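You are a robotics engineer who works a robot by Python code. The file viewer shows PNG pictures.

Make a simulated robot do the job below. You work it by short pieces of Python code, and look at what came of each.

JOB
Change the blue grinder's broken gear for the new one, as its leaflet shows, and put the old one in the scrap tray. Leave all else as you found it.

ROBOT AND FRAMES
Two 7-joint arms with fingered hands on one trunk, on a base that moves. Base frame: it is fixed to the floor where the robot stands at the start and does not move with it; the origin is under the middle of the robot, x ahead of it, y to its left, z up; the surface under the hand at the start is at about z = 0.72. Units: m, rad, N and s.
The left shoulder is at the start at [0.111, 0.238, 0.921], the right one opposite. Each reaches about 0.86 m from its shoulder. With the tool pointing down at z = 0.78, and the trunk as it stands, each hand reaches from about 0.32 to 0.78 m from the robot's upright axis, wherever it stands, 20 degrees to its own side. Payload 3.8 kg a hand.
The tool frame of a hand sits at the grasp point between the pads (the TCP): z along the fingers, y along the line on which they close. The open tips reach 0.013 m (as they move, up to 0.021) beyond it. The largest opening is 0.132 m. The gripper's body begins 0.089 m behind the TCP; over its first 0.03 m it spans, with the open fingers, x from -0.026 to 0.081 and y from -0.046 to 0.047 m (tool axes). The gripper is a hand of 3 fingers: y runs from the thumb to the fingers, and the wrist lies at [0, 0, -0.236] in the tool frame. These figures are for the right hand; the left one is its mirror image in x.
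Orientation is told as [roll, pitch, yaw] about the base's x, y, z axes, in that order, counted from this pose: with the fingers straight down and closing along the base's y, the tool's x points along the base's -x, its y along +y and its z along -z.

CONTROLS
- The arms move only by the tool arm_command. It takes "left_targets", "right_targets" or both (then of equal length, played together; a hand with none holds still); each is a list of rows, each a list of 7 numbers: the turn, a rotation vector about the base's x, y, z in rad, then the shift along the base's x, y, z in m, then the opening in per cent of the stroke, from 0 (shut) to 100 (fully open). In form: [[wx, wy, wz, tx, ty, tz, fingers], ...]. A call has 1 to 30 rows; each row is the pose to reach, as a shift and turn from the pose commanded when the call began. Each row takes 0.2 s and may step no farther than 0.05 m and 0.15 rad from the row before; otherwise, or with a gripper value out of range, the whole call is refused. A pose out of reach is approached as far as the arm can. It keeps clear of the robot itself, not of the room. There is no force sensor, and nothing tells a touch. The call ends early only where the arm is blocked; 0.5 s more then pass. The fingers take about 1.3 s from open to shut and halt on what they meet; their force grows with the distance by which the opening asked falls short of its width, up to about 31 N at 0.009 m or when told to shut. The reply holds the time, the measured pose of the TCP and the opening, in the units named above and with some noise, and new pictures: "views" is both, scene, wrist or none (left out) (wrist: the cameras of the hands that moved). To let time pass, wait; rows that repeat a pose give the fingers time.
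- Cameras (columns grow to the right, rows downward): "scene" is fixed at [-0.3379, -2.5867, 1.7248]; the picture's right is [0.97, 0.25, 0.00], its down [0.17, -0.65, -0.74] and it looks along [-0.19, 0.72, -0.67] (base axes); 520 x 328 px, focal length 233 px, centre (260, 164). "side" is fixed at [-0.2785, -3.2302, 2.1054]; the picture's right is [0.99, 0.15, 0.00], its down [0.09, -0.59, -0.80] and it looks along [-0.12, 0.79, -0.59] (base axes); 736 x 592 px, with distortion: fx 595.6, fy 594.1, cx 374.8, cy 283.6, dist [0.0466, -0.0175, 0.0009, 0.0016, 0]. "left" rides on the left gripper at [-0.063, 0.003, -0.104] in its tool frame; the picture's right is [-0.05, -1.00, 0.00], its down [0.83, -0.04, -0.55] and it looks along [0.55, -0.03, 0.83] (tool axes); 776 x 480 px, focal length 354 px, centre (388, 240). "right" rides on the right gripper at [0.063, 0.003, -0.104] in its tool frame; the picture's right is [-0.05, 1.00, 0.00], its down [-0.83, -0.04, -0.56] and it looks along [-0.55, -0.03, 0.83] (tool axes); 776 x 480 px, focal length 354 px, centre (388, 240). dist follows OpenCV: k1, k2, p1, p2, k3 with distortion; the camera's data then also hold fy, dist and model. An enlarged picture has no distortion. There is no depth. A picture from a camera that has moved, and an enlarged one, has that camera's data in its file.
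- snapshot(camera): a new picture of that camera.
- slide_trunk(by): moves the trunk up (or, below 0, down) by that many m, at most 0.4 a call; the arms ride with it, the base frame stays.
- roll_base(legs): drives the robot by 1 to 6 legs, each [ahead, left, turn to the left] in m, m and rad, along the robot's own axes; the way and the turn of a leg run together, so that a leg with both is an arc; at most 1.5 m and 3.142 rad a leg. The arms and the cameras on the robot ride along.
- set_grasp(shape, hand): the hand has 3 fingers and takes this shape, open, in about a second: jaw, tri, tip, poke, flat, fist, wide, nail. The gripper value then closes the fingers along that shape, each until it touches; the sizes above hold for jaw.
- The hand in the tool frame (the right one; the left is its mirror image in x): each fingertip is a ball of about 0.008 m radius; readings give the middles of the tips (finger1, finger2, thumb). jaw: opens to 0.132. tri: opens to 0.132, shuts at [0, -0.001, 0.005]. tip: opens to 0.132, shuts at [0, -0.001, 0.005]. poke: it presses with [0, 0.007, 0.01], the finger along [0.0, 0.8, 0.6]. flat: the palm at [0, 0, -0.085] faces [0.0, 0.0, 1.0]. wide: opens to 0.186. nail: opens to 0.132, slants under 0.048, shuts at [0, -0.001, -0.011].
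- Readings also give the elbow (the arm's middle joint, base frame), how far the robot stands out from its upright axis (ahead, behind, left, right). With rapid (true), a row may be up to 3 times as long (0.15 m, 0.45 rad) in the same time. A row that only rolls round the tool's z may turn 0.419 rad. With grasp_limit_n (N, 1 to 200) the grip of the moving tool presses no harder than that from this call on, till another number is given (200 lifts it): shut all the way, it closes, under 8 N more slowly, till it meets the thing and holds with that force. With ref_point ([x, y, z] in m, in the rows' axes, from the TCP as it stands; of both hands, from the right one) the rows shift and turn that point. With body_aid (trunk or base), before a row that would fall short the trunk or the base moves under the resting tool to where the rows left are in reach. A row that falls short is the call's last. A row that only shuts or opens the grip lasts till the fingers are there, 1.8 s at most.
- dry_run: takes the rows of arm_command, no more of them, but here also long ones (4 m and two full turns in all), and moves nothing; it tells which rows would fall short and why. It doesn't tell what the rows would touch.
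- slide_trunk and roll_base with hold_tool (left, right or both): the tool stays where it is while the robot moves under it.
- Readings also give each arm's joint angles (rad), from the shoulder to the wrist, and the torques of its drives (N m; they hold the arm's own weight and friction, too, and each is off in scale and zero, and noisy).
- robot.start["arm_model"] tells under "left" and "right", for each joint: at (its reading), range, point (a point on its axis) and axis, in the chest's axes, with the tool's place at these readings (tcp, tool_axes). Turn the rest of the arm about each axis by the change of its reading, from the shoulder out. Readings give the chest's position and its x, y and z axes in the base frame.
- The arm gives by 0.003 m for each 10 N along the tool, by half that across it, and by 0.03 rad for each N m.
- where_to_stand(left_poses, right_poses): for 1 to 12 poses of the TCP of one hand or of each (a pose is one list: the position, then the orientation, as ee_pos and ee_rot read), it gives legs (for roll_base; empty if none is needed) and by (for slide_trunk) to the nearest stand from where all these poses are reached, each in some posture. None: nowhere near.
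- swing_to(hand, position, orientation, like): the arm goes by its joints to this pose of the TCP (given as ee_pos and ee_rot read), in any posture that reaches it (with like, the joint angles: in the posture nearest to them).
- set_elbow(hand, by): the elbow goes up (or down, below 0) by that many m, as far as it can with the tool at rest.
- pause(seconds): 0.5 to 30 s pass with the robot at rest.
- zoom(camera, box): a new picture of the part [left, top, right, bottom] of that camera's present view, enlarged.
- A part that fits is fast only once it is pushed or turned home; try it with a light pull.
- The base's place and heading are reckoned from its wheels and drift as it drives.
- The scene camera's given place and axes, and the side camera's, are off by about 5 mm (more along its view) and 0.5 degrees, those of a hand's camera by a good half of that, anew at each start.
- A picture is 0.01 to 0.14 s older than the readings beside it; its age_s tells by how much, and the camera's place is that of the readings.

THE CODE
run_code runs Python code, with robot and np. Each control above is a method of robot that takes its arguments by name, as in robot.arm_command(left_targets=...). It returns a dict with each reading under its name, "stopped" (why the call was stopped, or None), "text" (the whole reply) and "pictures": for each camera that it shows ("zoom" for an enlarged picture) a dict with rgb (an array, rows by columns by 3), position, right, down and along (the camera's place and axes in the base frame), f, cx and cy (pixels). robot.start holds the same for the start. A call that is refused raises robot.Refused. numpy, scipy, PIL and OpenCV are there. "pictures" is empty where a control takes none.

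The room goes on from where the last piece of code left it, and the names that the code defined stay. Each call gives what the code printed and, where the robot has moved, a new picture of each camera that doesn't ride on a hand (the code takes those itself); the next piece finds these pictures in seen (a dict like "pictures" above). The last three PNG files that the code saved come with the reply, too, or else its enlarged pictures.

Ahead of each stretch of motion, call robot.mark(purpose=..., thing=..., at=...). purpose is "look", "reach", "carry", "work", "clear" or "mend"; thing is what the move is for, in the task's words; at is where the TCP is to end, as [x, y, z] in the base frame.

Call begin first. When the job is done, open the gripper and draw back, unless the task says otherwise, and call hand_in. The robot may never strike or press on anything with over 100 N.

Request:
begin()

```text
The code runs in /workdir/runs/start0.
time: 0.0
left_ee_pos: [0.3298, 0.4033, 0.949]
left_ee_rot: [-0.001, 0.001, -0.001]
left_width: 0.132
left_shape: jaw
left_fingertips: [[-0.012, 0.0741, 0.0052], [0.0115, 0.0739, 0.0053], [-0.0001, -0.0751, 0.0036]]
left_joint angles: [1.401, 2.55, -0.468, 2.011, -0.726, 1.662, -1.288]
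left_joint torques: [1.81, 5.72, 5.78, -2.86, -0.02, 0.01, -0.03]
left_elbow: [0.0421, 0.4675, 1.1365]
right_ee_pos: [0.4377, 0.0399, 0.958]
right_ee_rot: [0.0, 0.001, -0.001]
right_width: 0.1315
right_shape: jaw
right_fingertips: [[0.0128, 0.0738, 0.0045], [-0.0112, 0.0735, 0.004], [0.0004, -0.0747, 0.0041]]
right_joint angles: [2.517, 0.611, -0.974, 1.511, 1.915, -2.011, 0.028]
right_joint torques: [15.42, 7.54, 4.15, -1.22, 0.09, 0.06, 0.22]
right_elbow: [0.4203, -0.2247, 1.0579]
trunk travel left (down, up): [-0.225, 0.257]
robot x, y, heading: [-0.0014, 0.0018, -0.002]
stands out: [0.501, 0.301, 0.544, 0.303]
chest position: [0.0687, -0.0001, 0.9312]
chest axes: [[0.8015, 0.0, -0.598], [0.0, 1.0, 0.0], [0.598, 0.0, 0.8015]]
at 0 s; pictures: scene, side
```

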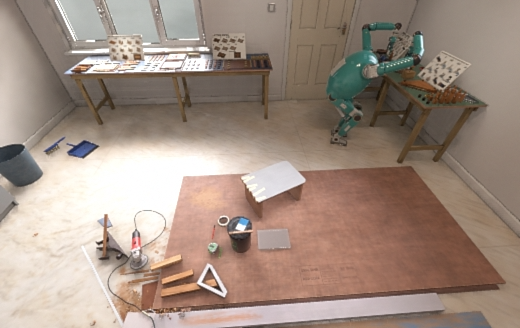

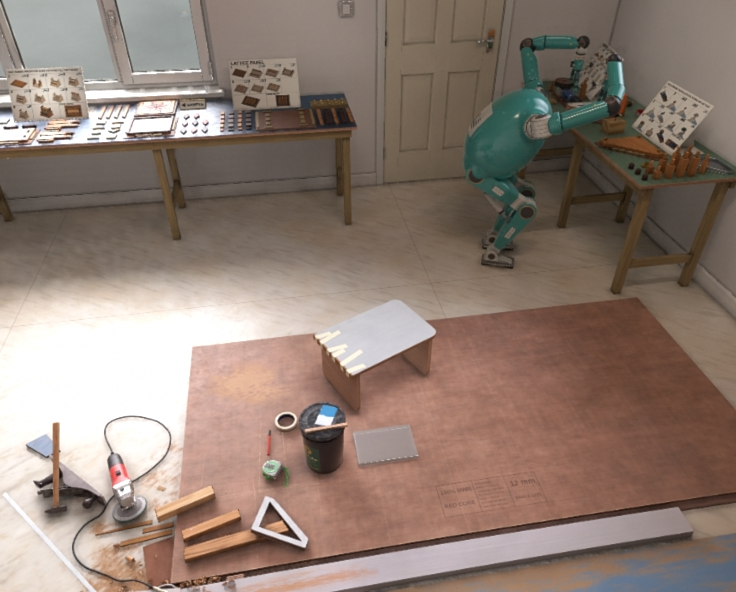

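```python
from PIL import Image
import os
def save(p,name):
    Image.fromarray(p['rgb']).save(name)
def snap(cam):
    r=robot.snapshot(camera=cam)
    return r['pictures'][cam]
L=snap('left');R=snap('right')
save(L,'l.png');save(R,'r.png')
r=robot.zoom(camera='side',box=[510,20,736,200]); save(r['pictures']['zoom'],'z.png')
print({k:v for k,v in L.items() if k!='rgb'})
print({k:v for k,v in R.items() if k!='rgb'})
print(robot.start.keys()); print(robot.start['arm_model'])
```

```text
{'position': array([0.3918, 0.4088, 1.0554]), 'right': array([ 0.0536, -0.9985, -0.0015]), 'down': array([-0.831 , -0.0454,  0.5545]), 'along': array([-0.5537, -0.0285, -0.8322]), 'f': 353.6, 'cx': 388.0, 'cy': 240.0, 'age_s': 0.081}
{'position': array([0.374 , 0.0445, 1.0629]), 'right': array([ 5.350e-02,  9.986e-01, -1.000e-04]), 'down': array([ 0.8302, -0.0444,  0.5556]), 'along': array([ 0.5548, -0.0297, -0.8314]), 'f': 353.6, 'cx': 388.0, 'cy': 240.0, 'age_s': 0.09}
dict_keys(['stopped', 'text', 'time', 'left_ee_pos', 'left_ee_rot', 'left_width', 'left_shape', 'left_fingertips', 'left_joint angles', 'left_joint torques', 'left_elbow', 'right_ee_pos', 'right_ee_rot', 'right_width', 'right_shape', 'right_fingertips', 'right_joint angles', 'right_joint torques', 'right_elbow', 'trunk travel left (down, up)', 'robot x, y, heading', 'stands out', 'chest position', 'chest axes', 'pictures', 'arm_model'])
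{'left': {'at': [1.4015, 2.55045, -0.4674, 2.0101, -0.72536, 1.66155, -1.2884], 'range': [[-1.15192, 2.96706], [-0.40143, 2.56563], [-2.56563, 2.56563], [0.03491, 2.51327], [-2.86234, 2.86234], [-2.00713, 2.00713], [-3.00197, 3.00197]], 'point': [[0.02, 0.1739, 0.0], [0.0401, 0.2379, 0.0162], [-0.0198, 0.3067, 0.0482], [-0.145, 0.4682, 0.1486], [-0.0875, 0.4612, 0.2298], [0.0566, 0.405, 0.3603], [0.0895, 0.405, 0.3162]], 'axis': [[0.0, -0.9553, -0.2955], [0.1685, -0.2913, 0.9417], [0.6196, -0.7117, -0.331], [0.6085, 0.7019, -0.3702], [-0.7122, 0.2774, -0.6448], [0.2232, 0.9604, 0.1667], [-0.5983, -0.0001, 0.8013]], 'slides': [False, False, False, False, False, False, False], 'tcp': [0.198, 0.405, 0.1709], 'tool_axes': [[-0.8013, 0.0, -0.5983], [-0.0001, 1.0, 0.0], [0.5983, 0.0001, -0.8013]]}, 'right': {'at': [2.51624, 0.61121, -0.97389, 1.51198, 1.91532, -2.0101, 0.02845], 'range': [[-1.15192, 2.96706], [-0.40143, 2.56563], [-2.56563, 2.56563], [0.03491, 2.51327], [-2.86234, 2.86234], [-2.00713, 2.00713], [-3.00197, 3.00197]], 'point': [[0.02, -0.1739, 0.0], [0.0319, -0.232, 0.0353], [0.0858, -0.2382, 0.1154], [0.2025, -0.2258, 0.3104], [0.1934, -0.1432, 0.3654], [0.1379, 0.0399, 0.4313], [0.1708, 0.0399, 0.3873]], 'axis': [[0.0, -0.9553, 0.2955], [0.8108, -0.173, -0.5592], [0.5573, -0.0644, 0.8278], [-0.7713, -0.4093, 0.4874], [-0.2742, 0.9048, 0.3259], [0.8012, 0.0274, 0.5978], [0.598, -0.0001, -0.8015]], 'slides': [False, False, False, False, False, False, False], 'tcp': [0.2793, 0.0399, 0.2419], 'tool_axes': [[-0.8015, 0.001, -0.598], [0.0009, 1.0, 0.0005], [0.598, -0.0001, -0.8015]]}}
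at 0 s; pictures: l.png, r.png, z.png
```

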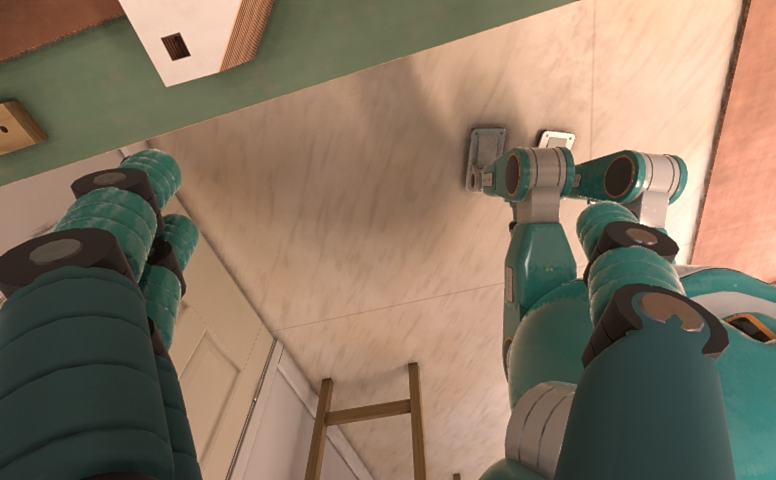

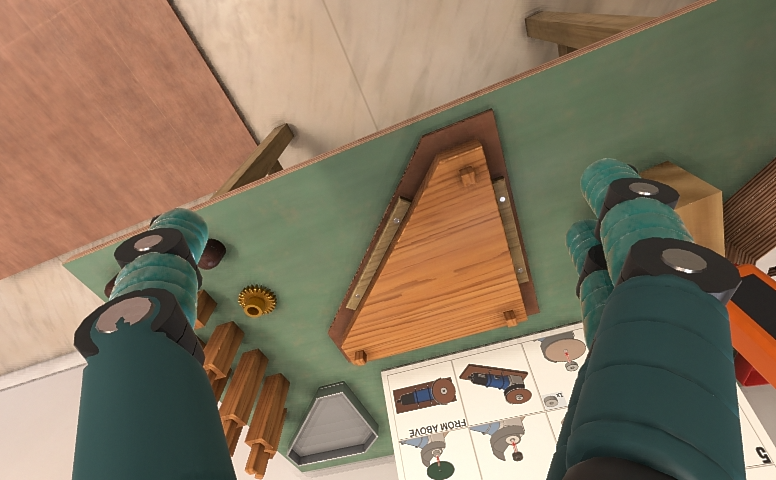

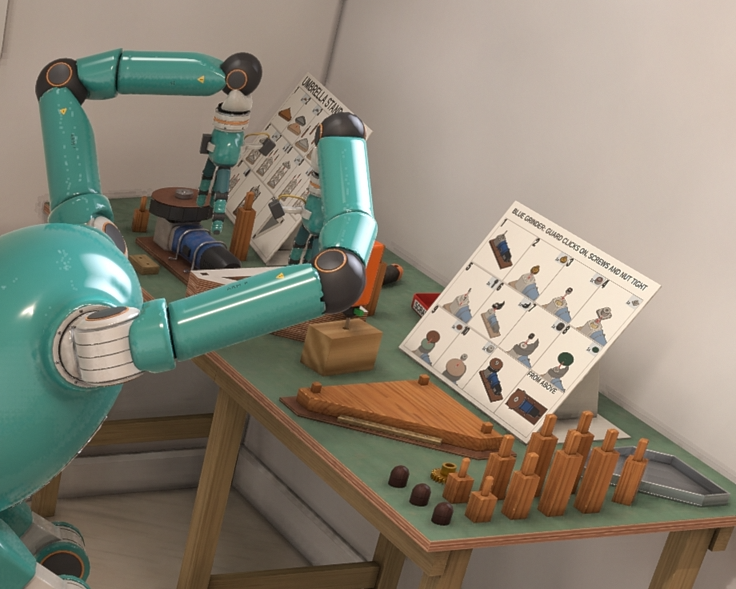

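```python
def zoom(cam,box,name=None):
    r=robot.zoom(camera=cam,box=box); p=r['pictures']['zoom']
    if name: save(p,name)
    return p
zoom('side',[628,76,720,160],'z1.png')
zoom('side',[540,40,650,130],'z2.png')
p=zoom('right',[370,300,776,480])
Image.fromarray(p['rgb'][::-1,::-1]).save('z3.png')
```

```text
at 0 s; pictures: z1.png, z2.png, z3.png
```

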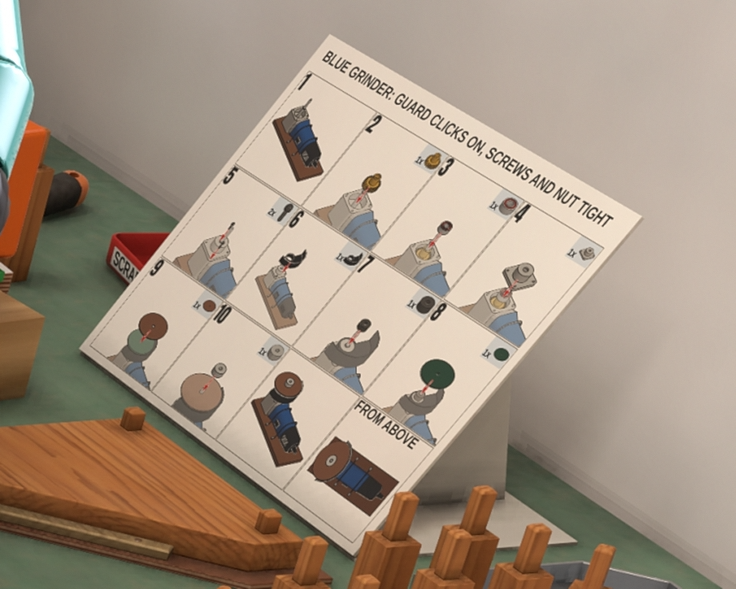

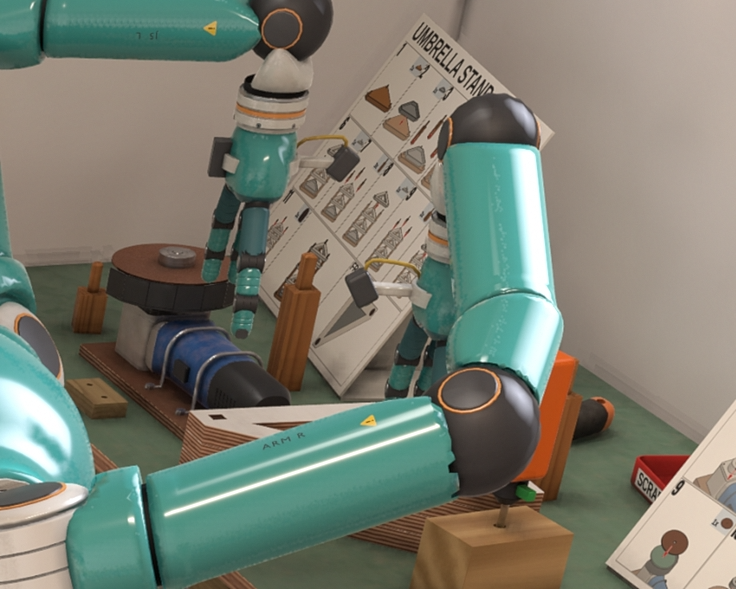

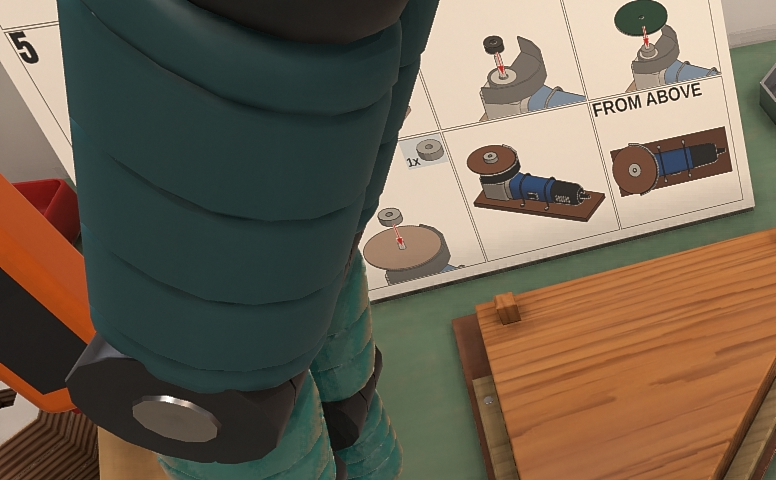

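```python
import cv2
ims=[]
for i in range(4):
    p=zoom('side',[628,76,720,160]); ims.append(p['rgb'].astype(float))
im=np.mean(ims,0).astype(np.uint8)
src=np.float32([[330,35],[643,217],[358,556],[80,350]])
dst=np.float32([[0,0],[1500,0],[1500,1200],[0,1200]])
H=cv2.getPerspectiveTransform(src,dst)
w=cv2.warpPerspective(im,H,(1500,1200),flags=cv2.INTER_CUBIC)
Image.fromarray(w).save('z1.png')
print({k:v for k,v in p.items() if k!='rgb'})
zoom('scene',[360,20,500,120],'z2.png')
zoom('side',[535,65,625,135],'z3.png')
```

```text
{'position': array([-0.2785, -3.2302,  2.1054]), 'right': array([0.9887, 0.1499, 0.    ]), 'down': array([ 0.0892, -0.5881, -0.8039]), 'along': array([-0.1205,  0.7948, -0.5948]), 'f': 4202.2, 'cx': -1709.9, 'cy': 1450.5, 'age_s': 0.082}
at 0 s; pictures: z1.png, z2.png, z3.png
```

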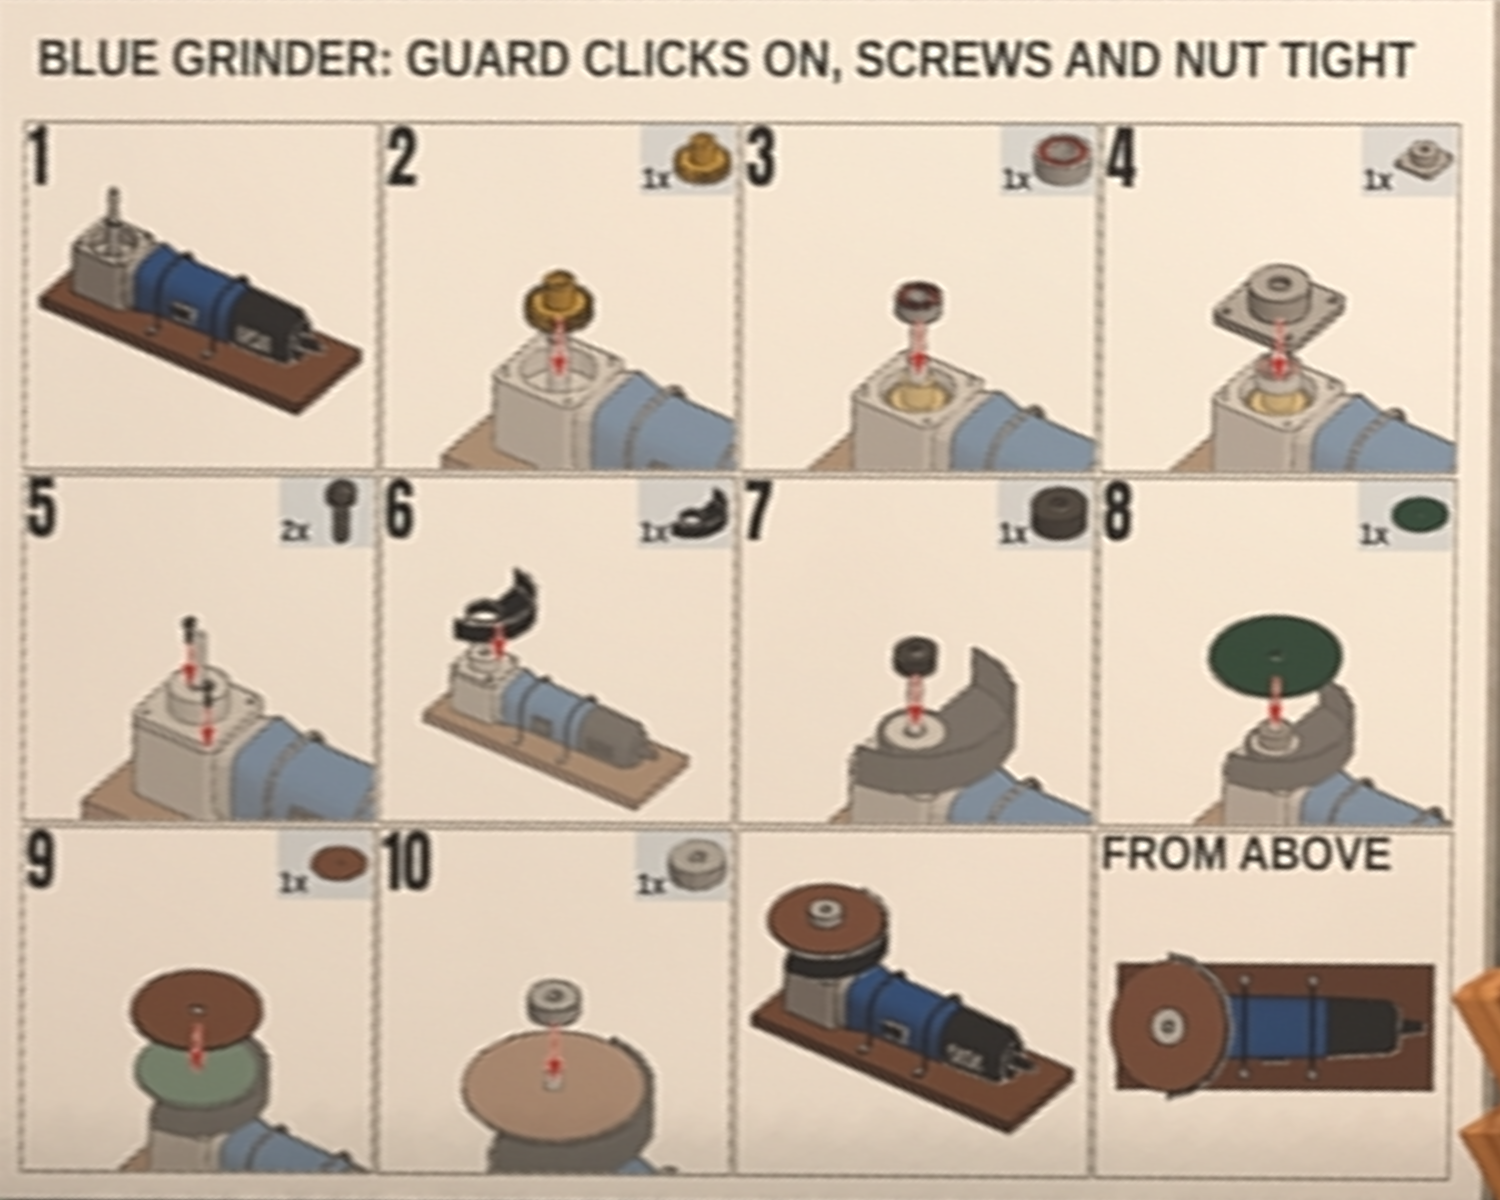

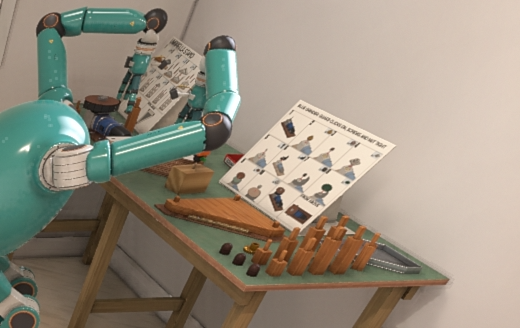

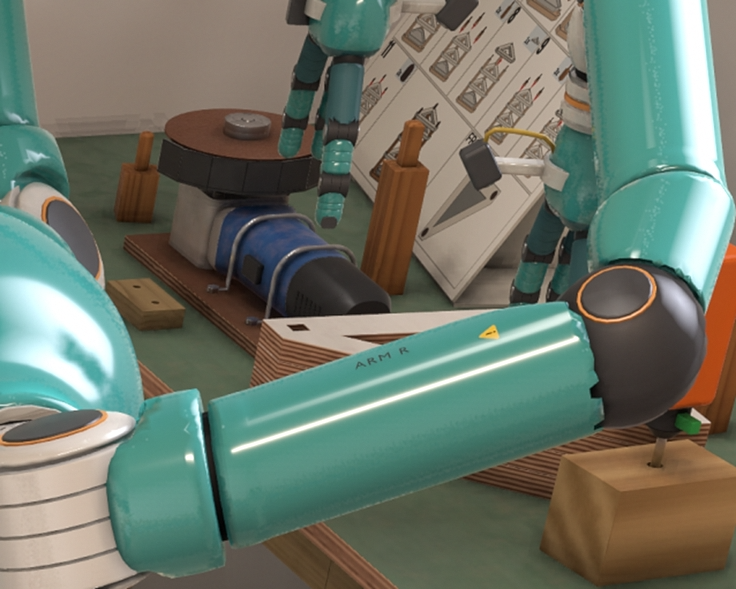

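```python
np.set_printoptions(precision=4,suppress=True,linewidth=150)
def ray(p,u,v):
    d=np.array(p['along'])+np.array(p['right'])*(u-p['cx'])/p['f']+np.array(p['down'])*(v-p['cy'])/p.get('fy',p['f'])
    return np.array(p['position']),d/np.linalg.norm(d)
def onz(p,u,v,z):
    o,d=ray(p,u,v); return o+d*(z-o[2])/d[2]
def proj(p,X):
    X=np.array(X,float)-np.array(p['position']); z=X@np.array(p['along'])
    return np.stack([p['cx']+p['f']*(X@np.array(p['right']))/z,p['cy']+p.get('fy',p['f'])*(X@np.array(p['down']))/z],-1)
def tri(*obs):
    A=np.zeros((3,3));b=np.zeros(3);rs=[]
    for p,u,v in obs:
        o,d=ray(p,u,v);M=np.eye(3)-np.outer(d,d);A+=M;b+=M@o;rs.append((o,M))
    X=np.linalg.solve(A,b)
    return X,[round(float(np.linalg.norm(M@(X-o))),4) for o,M in rs]
Z0=zoom('side',[510,20,736,200]);Z2=zoom('side',[540,40,650,130]);Z3=zoom('side',[535,65,625,135]);Z1=zoom('side',[628,76,720,160])
R0=R;L0=L
print('gear',tri((R,257,301),(Z0,445,470)))
print('table corner',tri((R,62,265),(Z0,429,541)))
print('pegs',tri((R,469,176),(Z0,316,386)),tri((R,513,319),(Z0,424,379)))
for n,(u,v) in dict(edge1=(62,265),edge2=(715,0),block=(690,180),scrap=(750,370),leaf=(382,371),leaf2=(585,322)).items(): print(n,onz(R,u,v,.72))
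for n,(u,v) in dict(edge1=(0,185),edge2=(580,0),holder=(20,150),board=(60,35)).items(): print('L',n,onz(L,u,v,.72))
for n,(u,v,z) in dict(nut=(247,120,.84),board=(124,240,.735),holder=(145,300,.74),drill=(655,465,.79),blockb=(595,582,.72),peg=(135,218,.72),peg2=(385,290,.72),umb=(455,300,.72)).items(): print('Z3',n,onz(Z3,u,v,z))
print(onz(Z2,650,490,.72),onz(Z2,590,430,.72),onz(Z0,735,525,.72),onz(Z0,110,197,.72),onz(Z0,45,207,.72))
zoom('left',[0,0,300,200],'z1.png')
zoom('right',[180,240,330,350],'z2.png')
zoom('side',[585,75,655,135],'z3.png')
```

```text
gear (array([ 0.6844, -0.14  ,  0.7318]), [0.0038, 0.0038])
table corner (array([ 0.6206, -0.3705,  0.7189]), [0.0013, 0.0013])
pegs (array([0.5142, 0.112 , 0.7597]), [0.0042, 0.0042]) (array([0.7088, 0.1822, 0.7548]), [0.0028, 0.0028])
edge1 [ 0.6183 -0.3683  0.72  ]
edge2 [0.3856 0.3066 0.72  ]
block [0.5442 0.3522 0.72  ]
scrap [0.8741 0.5782 0.72  ]
leaf [0.8462 0.0099 0.72  ]
leaf2 [0.7533 0.2965 0.72  ]
L edge1 [0.215  0.8018 0.72  ]
L edge2 [0.4027 0.2591 0.72  ]
L holder [0.2544 0.7616 0.72  ]
L board [0.3564 0.6778 0.72  ]
Z3 nut [0.3605 0.8914 0.84  ]
Z3 board [0.2832 0.9043 0.735 ]
Z3 holder [0.2862 0.7487 0.74  ]
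Z3 drill [0.5937 0.3151 0.79  ]
Z3 blockb [0.5613 0.2689 0.72  ]
Z3 peg [0.3028 1.0062 0.72  ]
Z3 peg2 [0.4876 0.8596 0.72  ]
Z3 umb [0.5403 0.8443 0.72  ]
[0.7977 0.6196 0.72  ] [0.7707 0.7787 0.72  ] [ 1.1004 -0.2446  0.72  ] [0.2563 1.2196 0.72  ] [0.1123 1.1299 0.72  ]
at 0 s; pictures: z1.png, z2.png, z3.png
```

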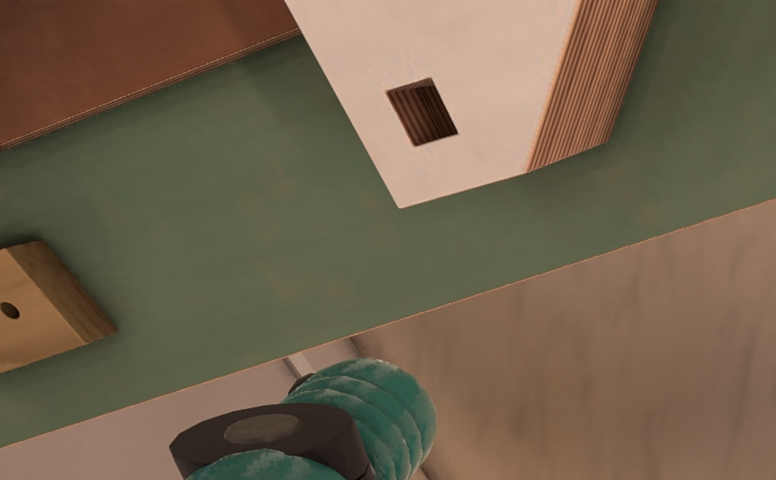

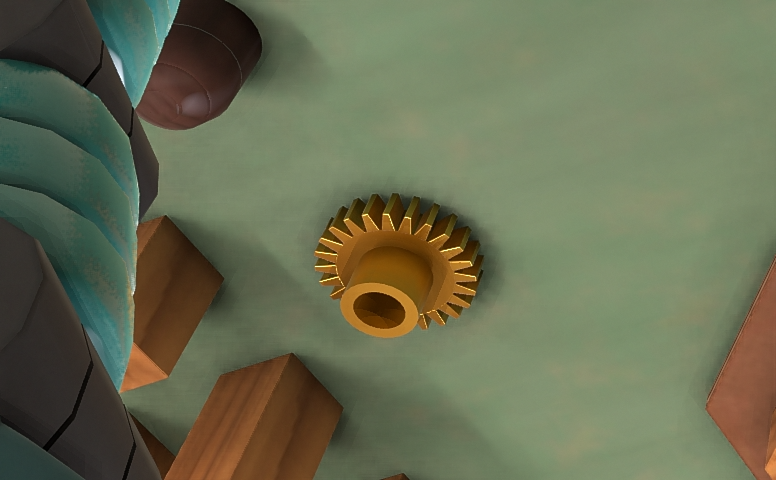

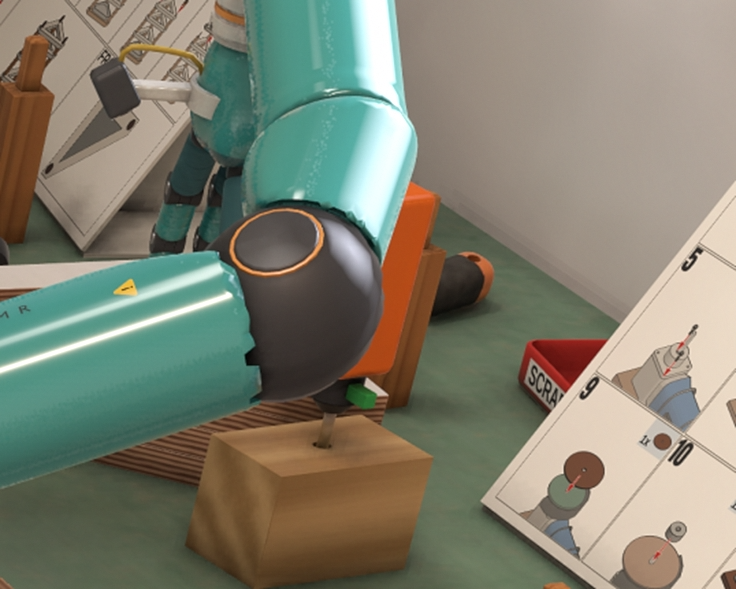

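```python
Za=zoom('side',[620,135,712,195],'z1.png')
Zb=zoom('right',[100,200,400,480],'z2.png')
Zg=zoom('right',[220,275,300,325],'z3.png')
print(Za['rgb'].shape,Zb['rgb'].shape,Zg['rgb'].shape)
```

```text
(589, 736, 3) (480, 776, 3) (480, 776, 3)
at 0 s; pictures: z1.png, z2.png, z3.png
```

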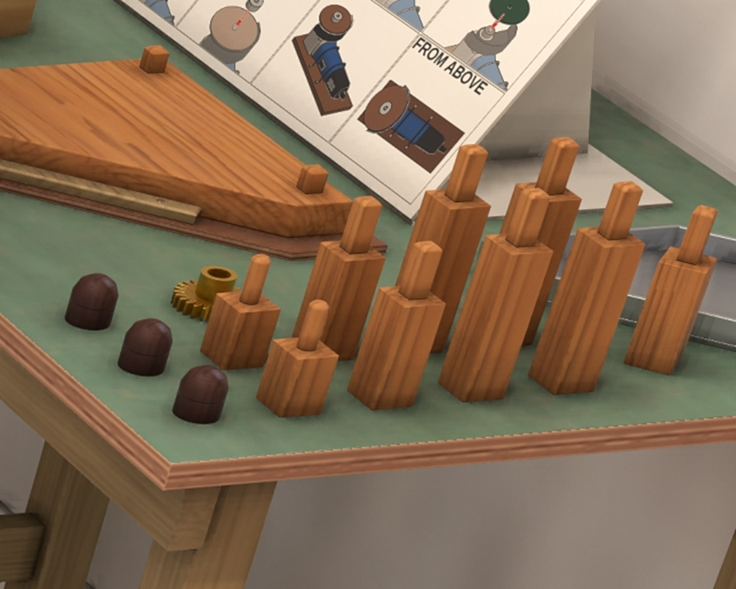

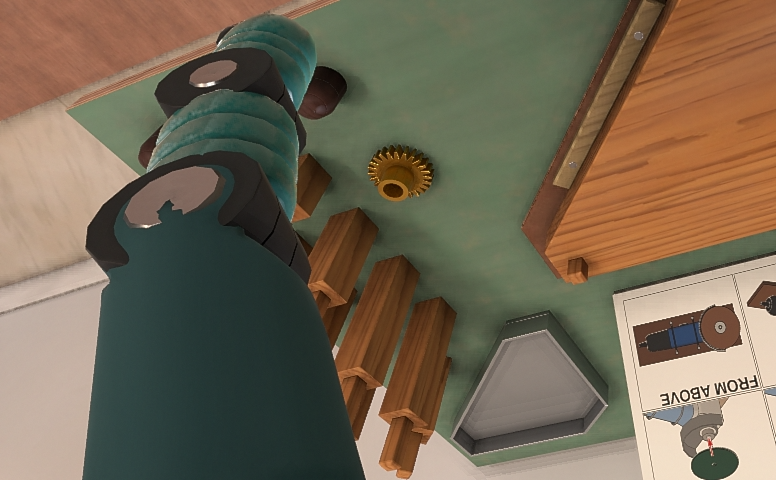

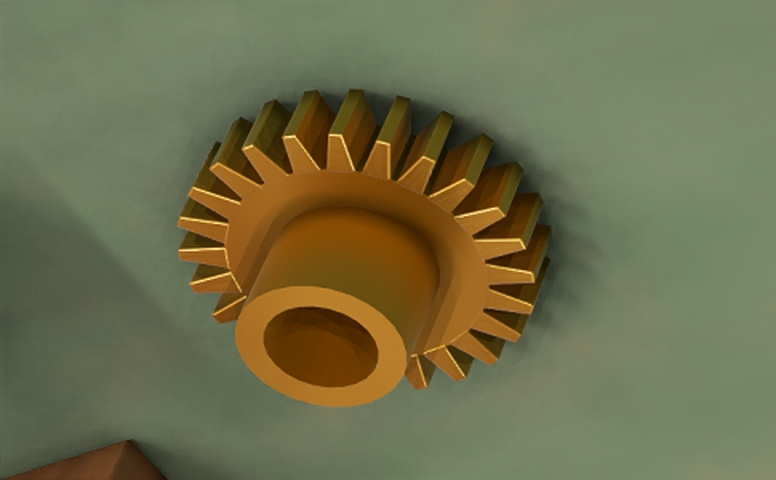

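```python
X,e=tri((Zg,321,346),(Za,218,272));print('hubtop',X,e)
def circ(P):
    P=np.array(P)[:,:2];A=np.c_[2*P,np.ones(len(P))];s=np.linalg.lstsq(A,(P**2).sum(1),rcond=None)[0]
    c=s[:2];r=np.sqrt(s[2]+c@c);return c,r,np.std(np.linalg.norm(P-c,axis=1))
for z in (.745,.75,.755):
    print(z,'hub',circ([onz(Zg,u,v,z) for u,v in [(235,335),(300,286),(407,360),(340,407),(370,304),(262,383)]]),'bore',circ([onz(Zg,u,v,z) for u,v in [(263,340),(310,306),(379,354),(333,387)]])[1])
for z in (.728,.732,.736):
    print(z,'teeth',circ([onz(Zg,u,v,z) for u,v in [(180,255),(213,167),(335,135),(432,158),(524,243),(518,338),(462,377)]]))
print('base',circ([onz(Zg,u,v,.72) for u,v in [(217,143),(311,90),(402,96),(485,134),(541,195),(550,228)]]))
for n,(u,v) in dict(short=(242,358),tall1=(325,352),foot=(90,318),foot2=(144,364),tall2=(420,345)).items(): print(n,onz(Za,u,v,.72))
for n,(u,v) in dict(short=(320,168),tall1=(358,222),foot=(328,84),tall2=(402,268),gear=(402,165)).items(): print(n,onz(Zb,u,v,.72))
print(onz(Za,205,302,.72))
print(tri((Za,472,148),(Zb,345,440)),tri((Za,565,140),(Zb,398,474)))
```

```text
hubtop [ 0.6886 -0.1427  0.7433] [0.0024, 0.0024]
0.745 hub (array([ 0.6839, -0.141 ]), np.float64(0.011017870765802639), np.float64(0.00010447506440629585)) bore 0.0073555907478727815
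0.75 hub (array([ 0.6791, -0.1381]), np.float64(0.010844579309893696), np.float64(0.00010283185798273269)) bore 0.00723990042455987
0.755 hub (array([ 0.6742, -0.1351]), np.float64(0.010671287853989164), np.float64(0.00010118865155922038)) bore 0.007124210101409716
0.728 teeth (array([ 0.6856, -0.1419]), np.float64(0.02344674251615228), np.float64(0.00010352017116119006))
0.732 teeth (array([ 0.6818, -0.1397]), np.float64(0.02316669781605221), np.float64(0.00010228374033216235))
0.736 teeth (array([ 0.6781, -0.1374]), np.float64(0.022886653115944684), np.float64(0.00010104730950311449))
base (array([ 0.6846, -0.1413]), np.float64(0.023283562518540156), np.float64(8.120704358869184e-05))
short [ 0.6968 -0.215   0.72  ]
tall1 [ 0.7507 -0.1982  0.72  ]
foot [ 0.6125 -0.1696  0.72  ]
foot2 [ 0.6338 -0.2332  0.72  ]
tall2 [ 0.8127 -0.1787  0.72  ]
short [ 0.6816 -0.205   0.72  ]
tall1 [ 0.742  -0.1938  0.72  ]
foot [ 0.6047 -0.1734  0.72  ]
tall2 [ 0.8012 -0.1727  0.72  ]
gear [ 0.6819 -0.1417  0.72  ]
[ 0.6904 -0.134   0.72  ]
(array([ 0.8094, -0.1737,  0.8538]), [0.003, 0.003]) (array([ 0.8689, -0.1525,  0.8525]), [0.0015, 0.0015])
at 0 s; pictures: none, as the robot has not moved
```

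```python
from scipy.spatial.transform import Rotation as Ro, Slerp
RD=np.diag([-1.,1,-1])
def Rof(rpy): return Ro.from_euler('xyz',rpy).as_matrix()@RD
def rpyof(Rm): return Ro.from_matrix(Rm@RD).as_euler('xyz')
rs=[robot.snapshot(camera='right') for i in range(8)]
print(rs[0].keys()); print(rs[0]['text'])
for k in ['right_ee_pos','right_ee_rot','right_width','right_fingertips']:
    if k in rs[0]:
        a=np.array([r[k] for r in rs]);print(k,a.mean(0),a.std(0))
a=np.array([r['pictures']['right']['position'] for r in rs]);print(a.mean(0),a.std(0))
a=np.array([r['pictures']['right']['along'] for r in rs]);print(a.mean(0),a.std(0))
print(tri((Z2,572,358),(R0,776,275)), onz(Z2,572,358,.92),onz(Z2,572,358,.95))
```

```text
dict_keys(['stopped', 'text', 'taken', 'pictures'])
taken
[0.374  0.0445 1.0629] [0. 0. 0.]
[ 0.5548 -0.0297 -0.8314] [0. 0. 0.]
(array([0.5822, 0.3095, 0.9072]), [0.0513, 0.0513]) [0.6366 0.3835 0.92  ] [0.6134 0.292  0.95  ]
at 0 s; pictures: none, as the robot has not moved
```

```python
st=robot.start
CMD={h:[np.array(st[h+'_ee_pos'],float),Rof(np.round(st[h+'_ee_rot'],2)),0.132] for h in('left','right')}
LAST=dict(st)
def rad(d): return np.deg2rad(d)
def Y(deg,roll=0,pitch=0): return Rof(rad(np.array([roll,pitch,deg],float)))
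def seg(a,b,v=0.04,w=0.13,n=None,ease=False):
    p0,R0_,w0=a;p1,R1,w1=b
    rv=Ro.from_matrix(R1@R0_.T).as_rotvec()
    k=1.5 if ease else 1
    if n is None: n=max(1,int(np.ceil(k*max(np.linalg.norm(p1-p0)/v,np.linalg.norm(rv)/w)-1e-6)))
    out=[]
    for i in range(1,n+1):
        s=i/n
        if ease: s=3*s*s-2*s**3
        out.append([p0+(p1-p0)*s,Ro.from_rotvec(rv*s).as_matrix()@R0_,w0+(w1-w0)*s])
    return out
def plan(h,*wps,start=None):
    cur=start or CMD[h];out=[]
    for wp in wps:
        wp=dict(wp)
        p=wp.pop('p',None);p=cur[0] if p is None else np.array(p,float)
        if 'd' in wp: p=cur[0]+np.array(wp.pop('d'),float)
        if 'z' in wp: p=np.array([p[0],p[1],wp.pop('z')])
        Rm=wp.pop('R',cur[1]);wd=wp.pop('o',cur[2])
        nx=[p,Rm,wd];out+=seg(cur,nx,**wp);cur=nx
    return out
def rows(h,poses):
    p0,R0_,_=CMD[h]
    return [list(map(float,np.r_[Ro.from_matrix(Rm@R0_.T).as_rotvec(),p-p0,np.clip(wd/0.132*100,0,100)])) for p,Rm,wd in poses]
def meas(h,r=None):
    r=r or LAST
    return np.array(r[h+'_ee_pos']),Rof(r[h+'_ee_rot'])
def show(h,r=None):
    r=r or LAST
    p,Rm=meas(h,r)
    print(h,'t',r['time'],'pos',p,'rpy',np.rad2deg(r[h+'_ee_rot']).round(1),'err mm',((p-CMD[h][0])*1e3).round(1),'rot',np.rad2deg(Ro.from_matrix(Rm@CMD[h][1].T).as_rotvec()).round(1),'w',r[h+'_width'])
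    print('   q',r[h+'_joint angles'],'tq',r[h+'_joint torques'],'elb',r[h+'_elbow'],'\n   tips',r[h+'_fingertips'])
def sync(h):
    p,Rm=meas(h);CMD[h][0]=p;CMD[h][1]=Rm
LOG=[]
def play(left=None,right=None,quiet=False,**kw):
    global LAST
    P={h:list(x) for h,x in(('left',left),('right',right)) if x}
    n=max(len(x) for x in P.values())
    for h in P: P[h]+= [P[h][-1]]*(n-len(P[h]))
    for i in range(0,n,30):
        r=robot.arm_command(**{h+'_targets':rows(h,P[h][i:i+30]) for h in P},**kw)
        LAST=r;LOG.append({k:v for k,v in r.items() if k!='pictures'})
        for h in P: CMD[h]=list(P[h][min(i+29,n-1)])
        if r['stopped']:
            print('STOPPED',r['stopped']);print(r['text'])
            for h in P: show(h);sync(h)
            return False
    if not quiet:
        for h in P: show(h)
    return True
def dry(left=None,right=None):
    kw={h+'_targets':rows(h,x[:30]) for h,x in(('left',left),('right',right)) if x}
    print(robot.dry_run(**kw)['text'])
G0=np.array([0.6845,-0.1413,0.72])
pl=plan('right',dict(p=[0.66,-0.125,0.86],R=Y(-30),o=0.06),dict(p=[G0[0],G0[1],0.80],o=0.046,v=0.025))
dry(right=pl+plan('right',dict(z=0.742),start=pl[-1]))
```

```text
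every row is in reach
right fingertips at the last pose, as now bent (base frame): [[0.711, -0.071, 0.737], [0.732, -0.083, 0.737], [0.647, -0.206, 0.738]]
at 0 s; pictures: scene, side
```

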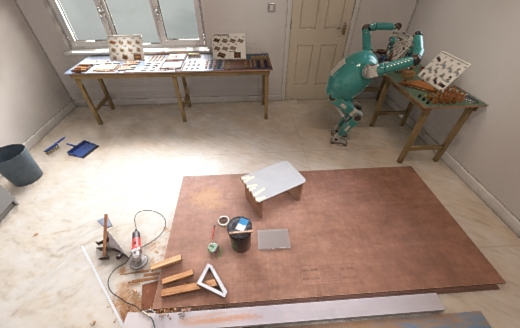

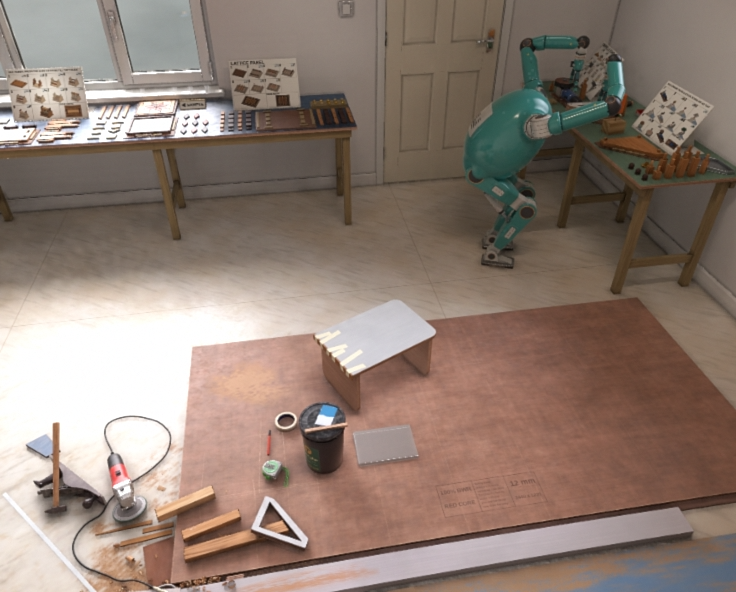

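```python
robot.mark(purpose='reach',thing='new gear',at=[0.6845,-0.1413,0.742])
play(right=pl)
R1=snap('right');save(R1,'r.png'); R1['tool']=meas('right')
zoom('side',[560,50,660,130],'z1.png')
print(proj(R1,[0.6845,-0.1413,0.7445]))
```

```text
right t 2.7 pos [ 0.6847 -0.142   0.8001] rpy [ -0.2   0.  -30. ] err mm [ 0.2 -0.7  0.1] rot [-0.2  0.1 -0. ] w 0.0434
   q [2.332, 0.787, -1.431, 0.897, 1.742, -1.676, -0.419] tq [19.77, 7.34, 4.04, -0.9, -0.12, 0.15, 0.2] elb [0.4276, -0.289, 0.9982] 
   tips [[0.0119, 0.0299, 0.0054], [-0.0123, 0.0302, 0.0047], [-0.0004, -0.0303, 0.0045]]
[390.492  165.8159]
at 3 s; pictures: scene, side, r.png, z1.png
```

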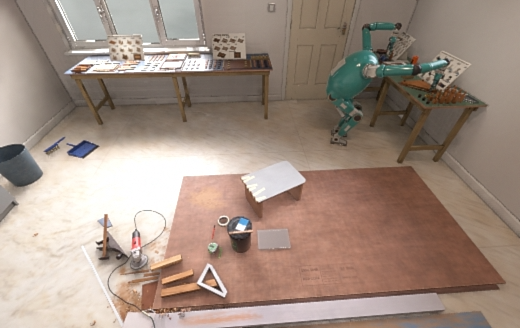

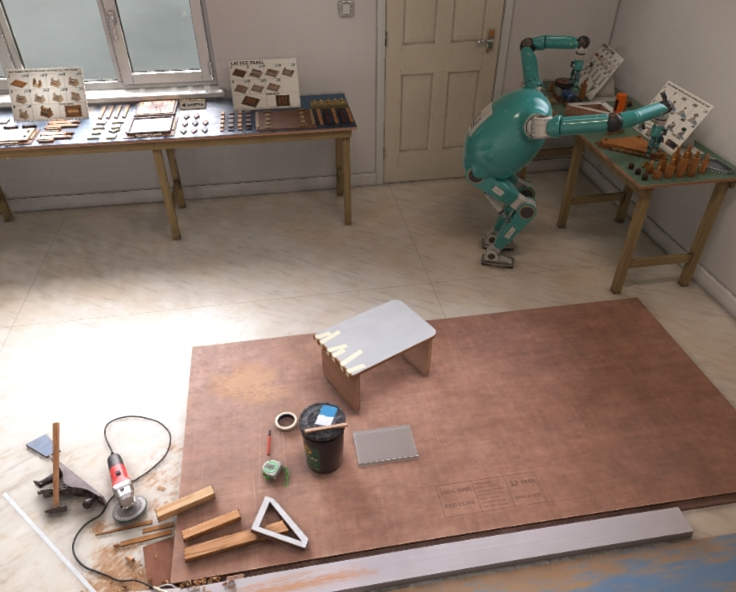

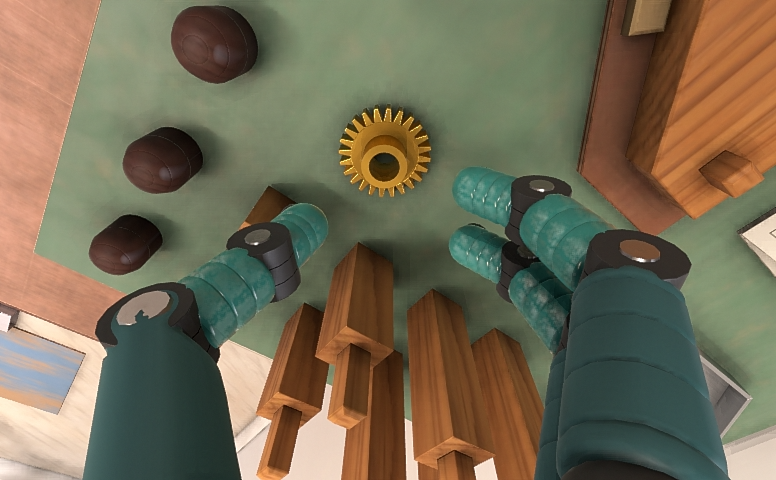

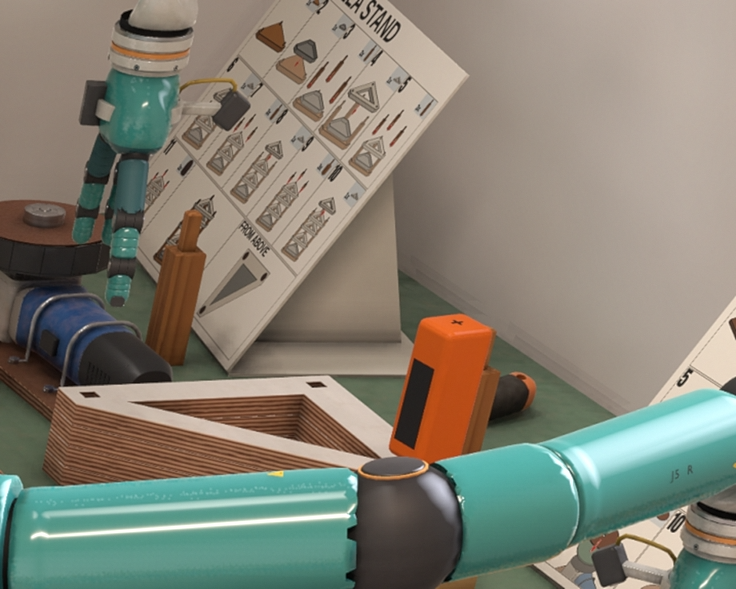

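```python
def tipsW(h,r=None):
    r=r or LAST;p,Rm=meas(h,r);return np.array(r[h+'_fingertips'])@Rm.T+p
def draw_sphere(img,p,X,rr=0.008,col=(255,0,0)):
    o=np.array(p['position']);d=X-o;D=np.linalg.norm(d);d/=D
    a=np.cross(d,[0,0.3,1]);a/=np.linalg.norm(a);b=np.cross(d,a);t=np.arcsin(rr/D)
    pts=[o+d*np.cos(t)+np.sin(t)*(a*np.cos(s)+b*np.sin(s)) for s in np.linspace(0,2*np.pi,60)]
    cv2.polylines(img,[np.round(proj(p,pts)*8).astype(np.int32)],True,col,1,cv2.LINE_AA,3)
Zt=zoom('right',[270,90,530,290])
img=Zt['rgb'].copy()
for X in tipsW('right'): draw_sphere(img,Zt,X)
Image.fromarray(img).save('z1.png')
Zg1=zoom('right',[325,100,445,200],'z2.png')
p,Rm=meas('right')
print('cam in tool',Rm.T@(R1['position']-p),Rm.T@R1['right'],Rm.T@R1['down'],Rm.T@R1['along'])
p0,Rm0=meas('right',robot.start)
print('cam in tool',Rm0.T@(R0['position']-p0),Rm0.T@R0['right'],Rm0.T@R0['down'],Rm0.T@R0['along'])
print({k:v for k,v in Zt.items() if k!='rgb'})
```

```text
cam in tool [ 0.0648  0.0031 -0.105 ] [-0.0522  0.9986  0.0016] [-0.8312 -0.0425 -0.5543] [-0.5535 -0.0303  0.8323]
cam in tool [ 0.0638  0.0045 -0.1048] [-0.0525  0.9987  0.    ] [-0.8297 -0.0436 -0.5564] [-0.5557 -0.0291  0.8308]
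{'position': array([ 0.6304, -0.1065,  0.9051]), 'right': array([ 0.5448,  0.8385, -0.0056]), 'down': array([ 0.6995, -0.4508,  0.5545]), 'along': array([ 0.4624, -0.306 , -0.8322]), 'f': 848.8, 'cx': 359.2, 'cy': 360.0, 'age_s': 0.08}
at 3 s; pictures: z1.png, z2.png
```

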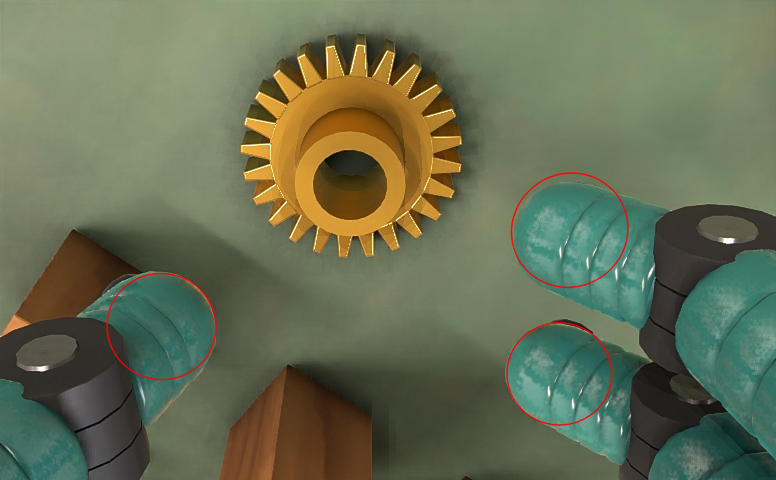

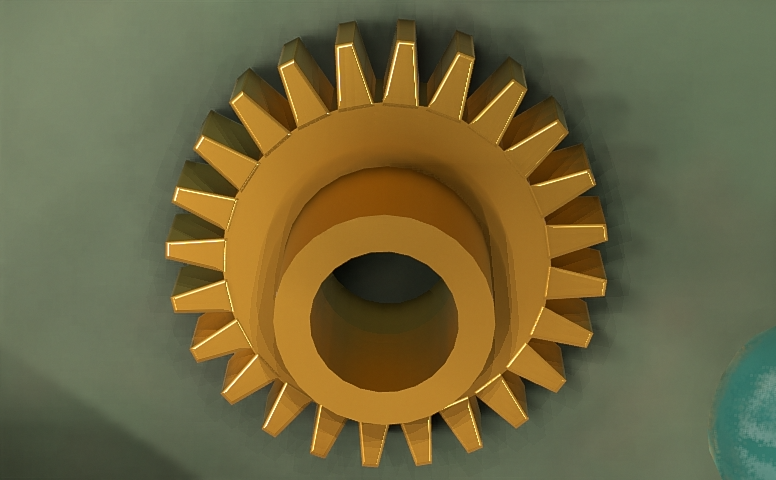

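```python
from scipy.optimize import least_squares
from scipy.ndimage import map_coordinates, gaussian_filter
def ring(c,r,ang): 
    return np.c_[c[0]+r*np.cos(ang),c[1]+r*np.sin(ang),np.full(len(ang),c[2])]
def edges(p,c,r,arc=(0,360),n=90,win=8,minq=0.3,sig=1.0):
    ang=rad(np.linspace(arc[0],arc[1],n,endpoint=False))
    uv=proj(p,ring(c,r,ang));uv2=proj(p,ring(c,r,ang+1e-3));t=uv2-uv;t/=np.linalg.norm(t,axis=1)[:,None];N=np.c_[t[:,1],-t[:,0]]
    g=gaussian_filter(p['rgb'].astype(float),(sig,sig,0));s=np.arange(-win,win+.01,0.25);out=[];q=[]
    H,W=g.shape[:2]
    for a,nn in zip(uv,N):
        P=a+s[:,None]*nn
        if P.min()<1 or P[:,0].max()>W-2 or P[:,1].max()>H-2: continue
        v=np.stack([map_coordinates(g[...,k],[P[:,1]-.5,P[:,0]-.5],order=1) for k in range(3)],1)
        d=np.linalg.norm(v[4:]-v[:-4],axis=1);i=np.argmax(d)
        if 0<i<len(d)-1: out.append(P[i+2]);q.append(d[i])
    out=np.array(out);q=np.array(q)
    return out[q>minq*np.median(q)]
def fitring(obs,c,r,fixz=False,fixr=False):
    def unpack(x): return np.array([x[0],x[1],c[2] if fixz else x[2]]),(r if fixr else x[3])
    def f(x):
        cc,rr=unpack(x);res=[]
        for p,pts in obs:
            P=np.array([onz(p,u,v,cc[2]) for u,v in pts]);res.append((np.linalg.norm(P[:,:2]-cc[:2],axis=1)-rr)*1e3)
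        return np.concatenate(res)
    s=least_squares(f,np.r_[c,r],loss='cauchy',f_scale=0.1,x_scale=1e-3);cc,rr=unpack(s.x)
    return cc,rr,np.median(abs(s.fun))
def draw_ring(img,p,c,r,col=(255,0,0)):
    cv2.polylines(img,[np.round((proj(p,ring(c,r,np.linspace(0,2*np.pi,90)))-.5)*8).astype(np.int32)],True,col,1,cv2.LINE_AA,3)
def circ_at(p,pts,z):
    c,r,e=circ([onz(p,u,v,z) for u,v in pts]);return np.r_[c,z],r
ca,ra=circ_at(Zg1,[(274,320),(385,215),(494,320),(385,424)],.7445)
cb,rb=circ_at(Zg,[(235,335),(300,286),(407,360),(340,407),(370,304),(262,383)],.7445)
ea=edges(Zg1,ca,ra,win=5);eb=edges(Zg,cb,rb,win=5)
print(fitring([(Zg1,ea)],ca,ra,fixz=True),fitring([(Zg,eb)],cb,rb,fixz=True))
print(fitring([(Zg1,ea),(Zg,eb)],ca,ra))
for z in(.7265,.7285,.7305): print(z,circ_at(Zg1,[(167,250),(346,44),(406,42),(607,233),(590,338),(421,464),(372,466),(226,397)],z))
print(tri((R1,36,254),(R0,62,265)),onz(R1,36,254,.72))
```

```text
(array([ 0.6835, -0.1443,  0.7445]), np.float64(0.0110632706027854), np.float64(0.026578914174736103)) (array([ 0.6844, -0.1412,  0.7445]), np.float64(0.010942985001569606), np.float64(0.03423363016372225))
(array([ 0.6838, -0.1444,  0.7438]), np.float64(0.011108871706039128), np.float64(0.21428507507399372))
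0.7265 (array([ 0.6844, -0.1447,  0.7265]), np.float64(0.023983429007694148))
0.7285 (array([ 0.6838, -0.1443,  0.7285]), np.float64(0.023714857574244286))
0.7305 (array([ 0.6832, -0.1439,  0.7305]), np.float64(0.023446286140773313))
(array([ 0.6183, -0.3688,  0.7213]), [0.0013, 0.0013]) [ 0.6184 -0.373   0.72  ]
at 3 s; pictures: none, as the robot has not moved
```

```python
def ty(Rm): return Rm[:,1]
tgt=np.array([0.6837,-0.1443,0.7445])-0.002*ty(Y(-30))
robot.mark(purpose='reach',thing='new gear',at=list(tgt))
play(right=plan('right',dict(p=tgt,o=0.04,v=0.02,ease=True)),quiet=True)
Ra=snap('right')
play(right=plan('right',dict(o=0.0,n=1)),grasp_limit_n=15)
Rb=zoom('right',[270,120,530,320],'z1.png')
print(LAST['text'])
```

```text
right t 6.0 pos [ 0.6829 -0.1462  0.7457] rpy [ -0.2   0.  -30. ] err mm [ 0.2 -0.2  1.2] rot [-0.2  0.1 -0. ] w 0.0116
   q [2.234, 0.812, -1.424, 0.981, 1.702, -1.588, -0.384] tq [19.99, 7.68, 5.07, -1.4, 0.06, 0.03, 0.28] elb [0.4293, -0.3071, 0.9739] 
   tips [[0.0124, 0.0136, 0.0056], [-0.012, 0.0144, 0.0059], [0.0002, -0.0141, 0.004]]
time: 6.0
left_ee_pos: [0.3298, 0.4033, 0.949]
left_ee_rot: [-0.001, 0.001, -0.001]
left_width: 0.132
left_shape: jaw
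left_fingertips: [[-0.012, 0.0741, 0.0052], [0.0115, 0.0739, 0.0053], [-0.0001, -0.0751, 0.0036]]
left_joint angles: [1.4, 2.548, -0.471, 2.014, -0.728, 1.656, -1.286]
left_joint torques: [1.85, 6.03, 5.61, -2.94, -0.03, -0.01, -0.01]
left_elbow: [0.0428, 0.4686, 1.137]
right_ee_pos: [0.6829, -0.1462, 0.7457]
right_ee_rot: [-0.004, 0.0, -0.524]
right_width: 0.0116
right_shape: jaw
right_fingertips: [[0.0124, 0.0136, 0.0056], [-0.012, 0.0144, 0.0059], [0.0002, -0.0141, 0.004]]
right_joint angles: [2.234, 0.812, -1.424, 0.981, 1.702, -1.588, -0.384]
right_joint torques: [19.99, 7.68, 5.07, -1.4, 0.06, 0.03, 0.28]
right_elbow: [0.4293, -0.3071, 0.9739]
right joints allow a turn about the tool's z of: [3.316, -2.618]
trunk travel left (down, up): [-0.225, 0.257]
robot x, y, heading: [-0.0014, 0.0018, -0.002]
stands out: [0.734, 0.3, 0.544, 0.375]
chest position: [0.0685, -0.0005, 0.9332]
chest axes: [[0.8026, 0.0, -0.5965], [0.0, 1.0, 0.0], [0.5965, 0.0, 0.8026]]
at 6 s; pictures: scene, side, z1.png
```

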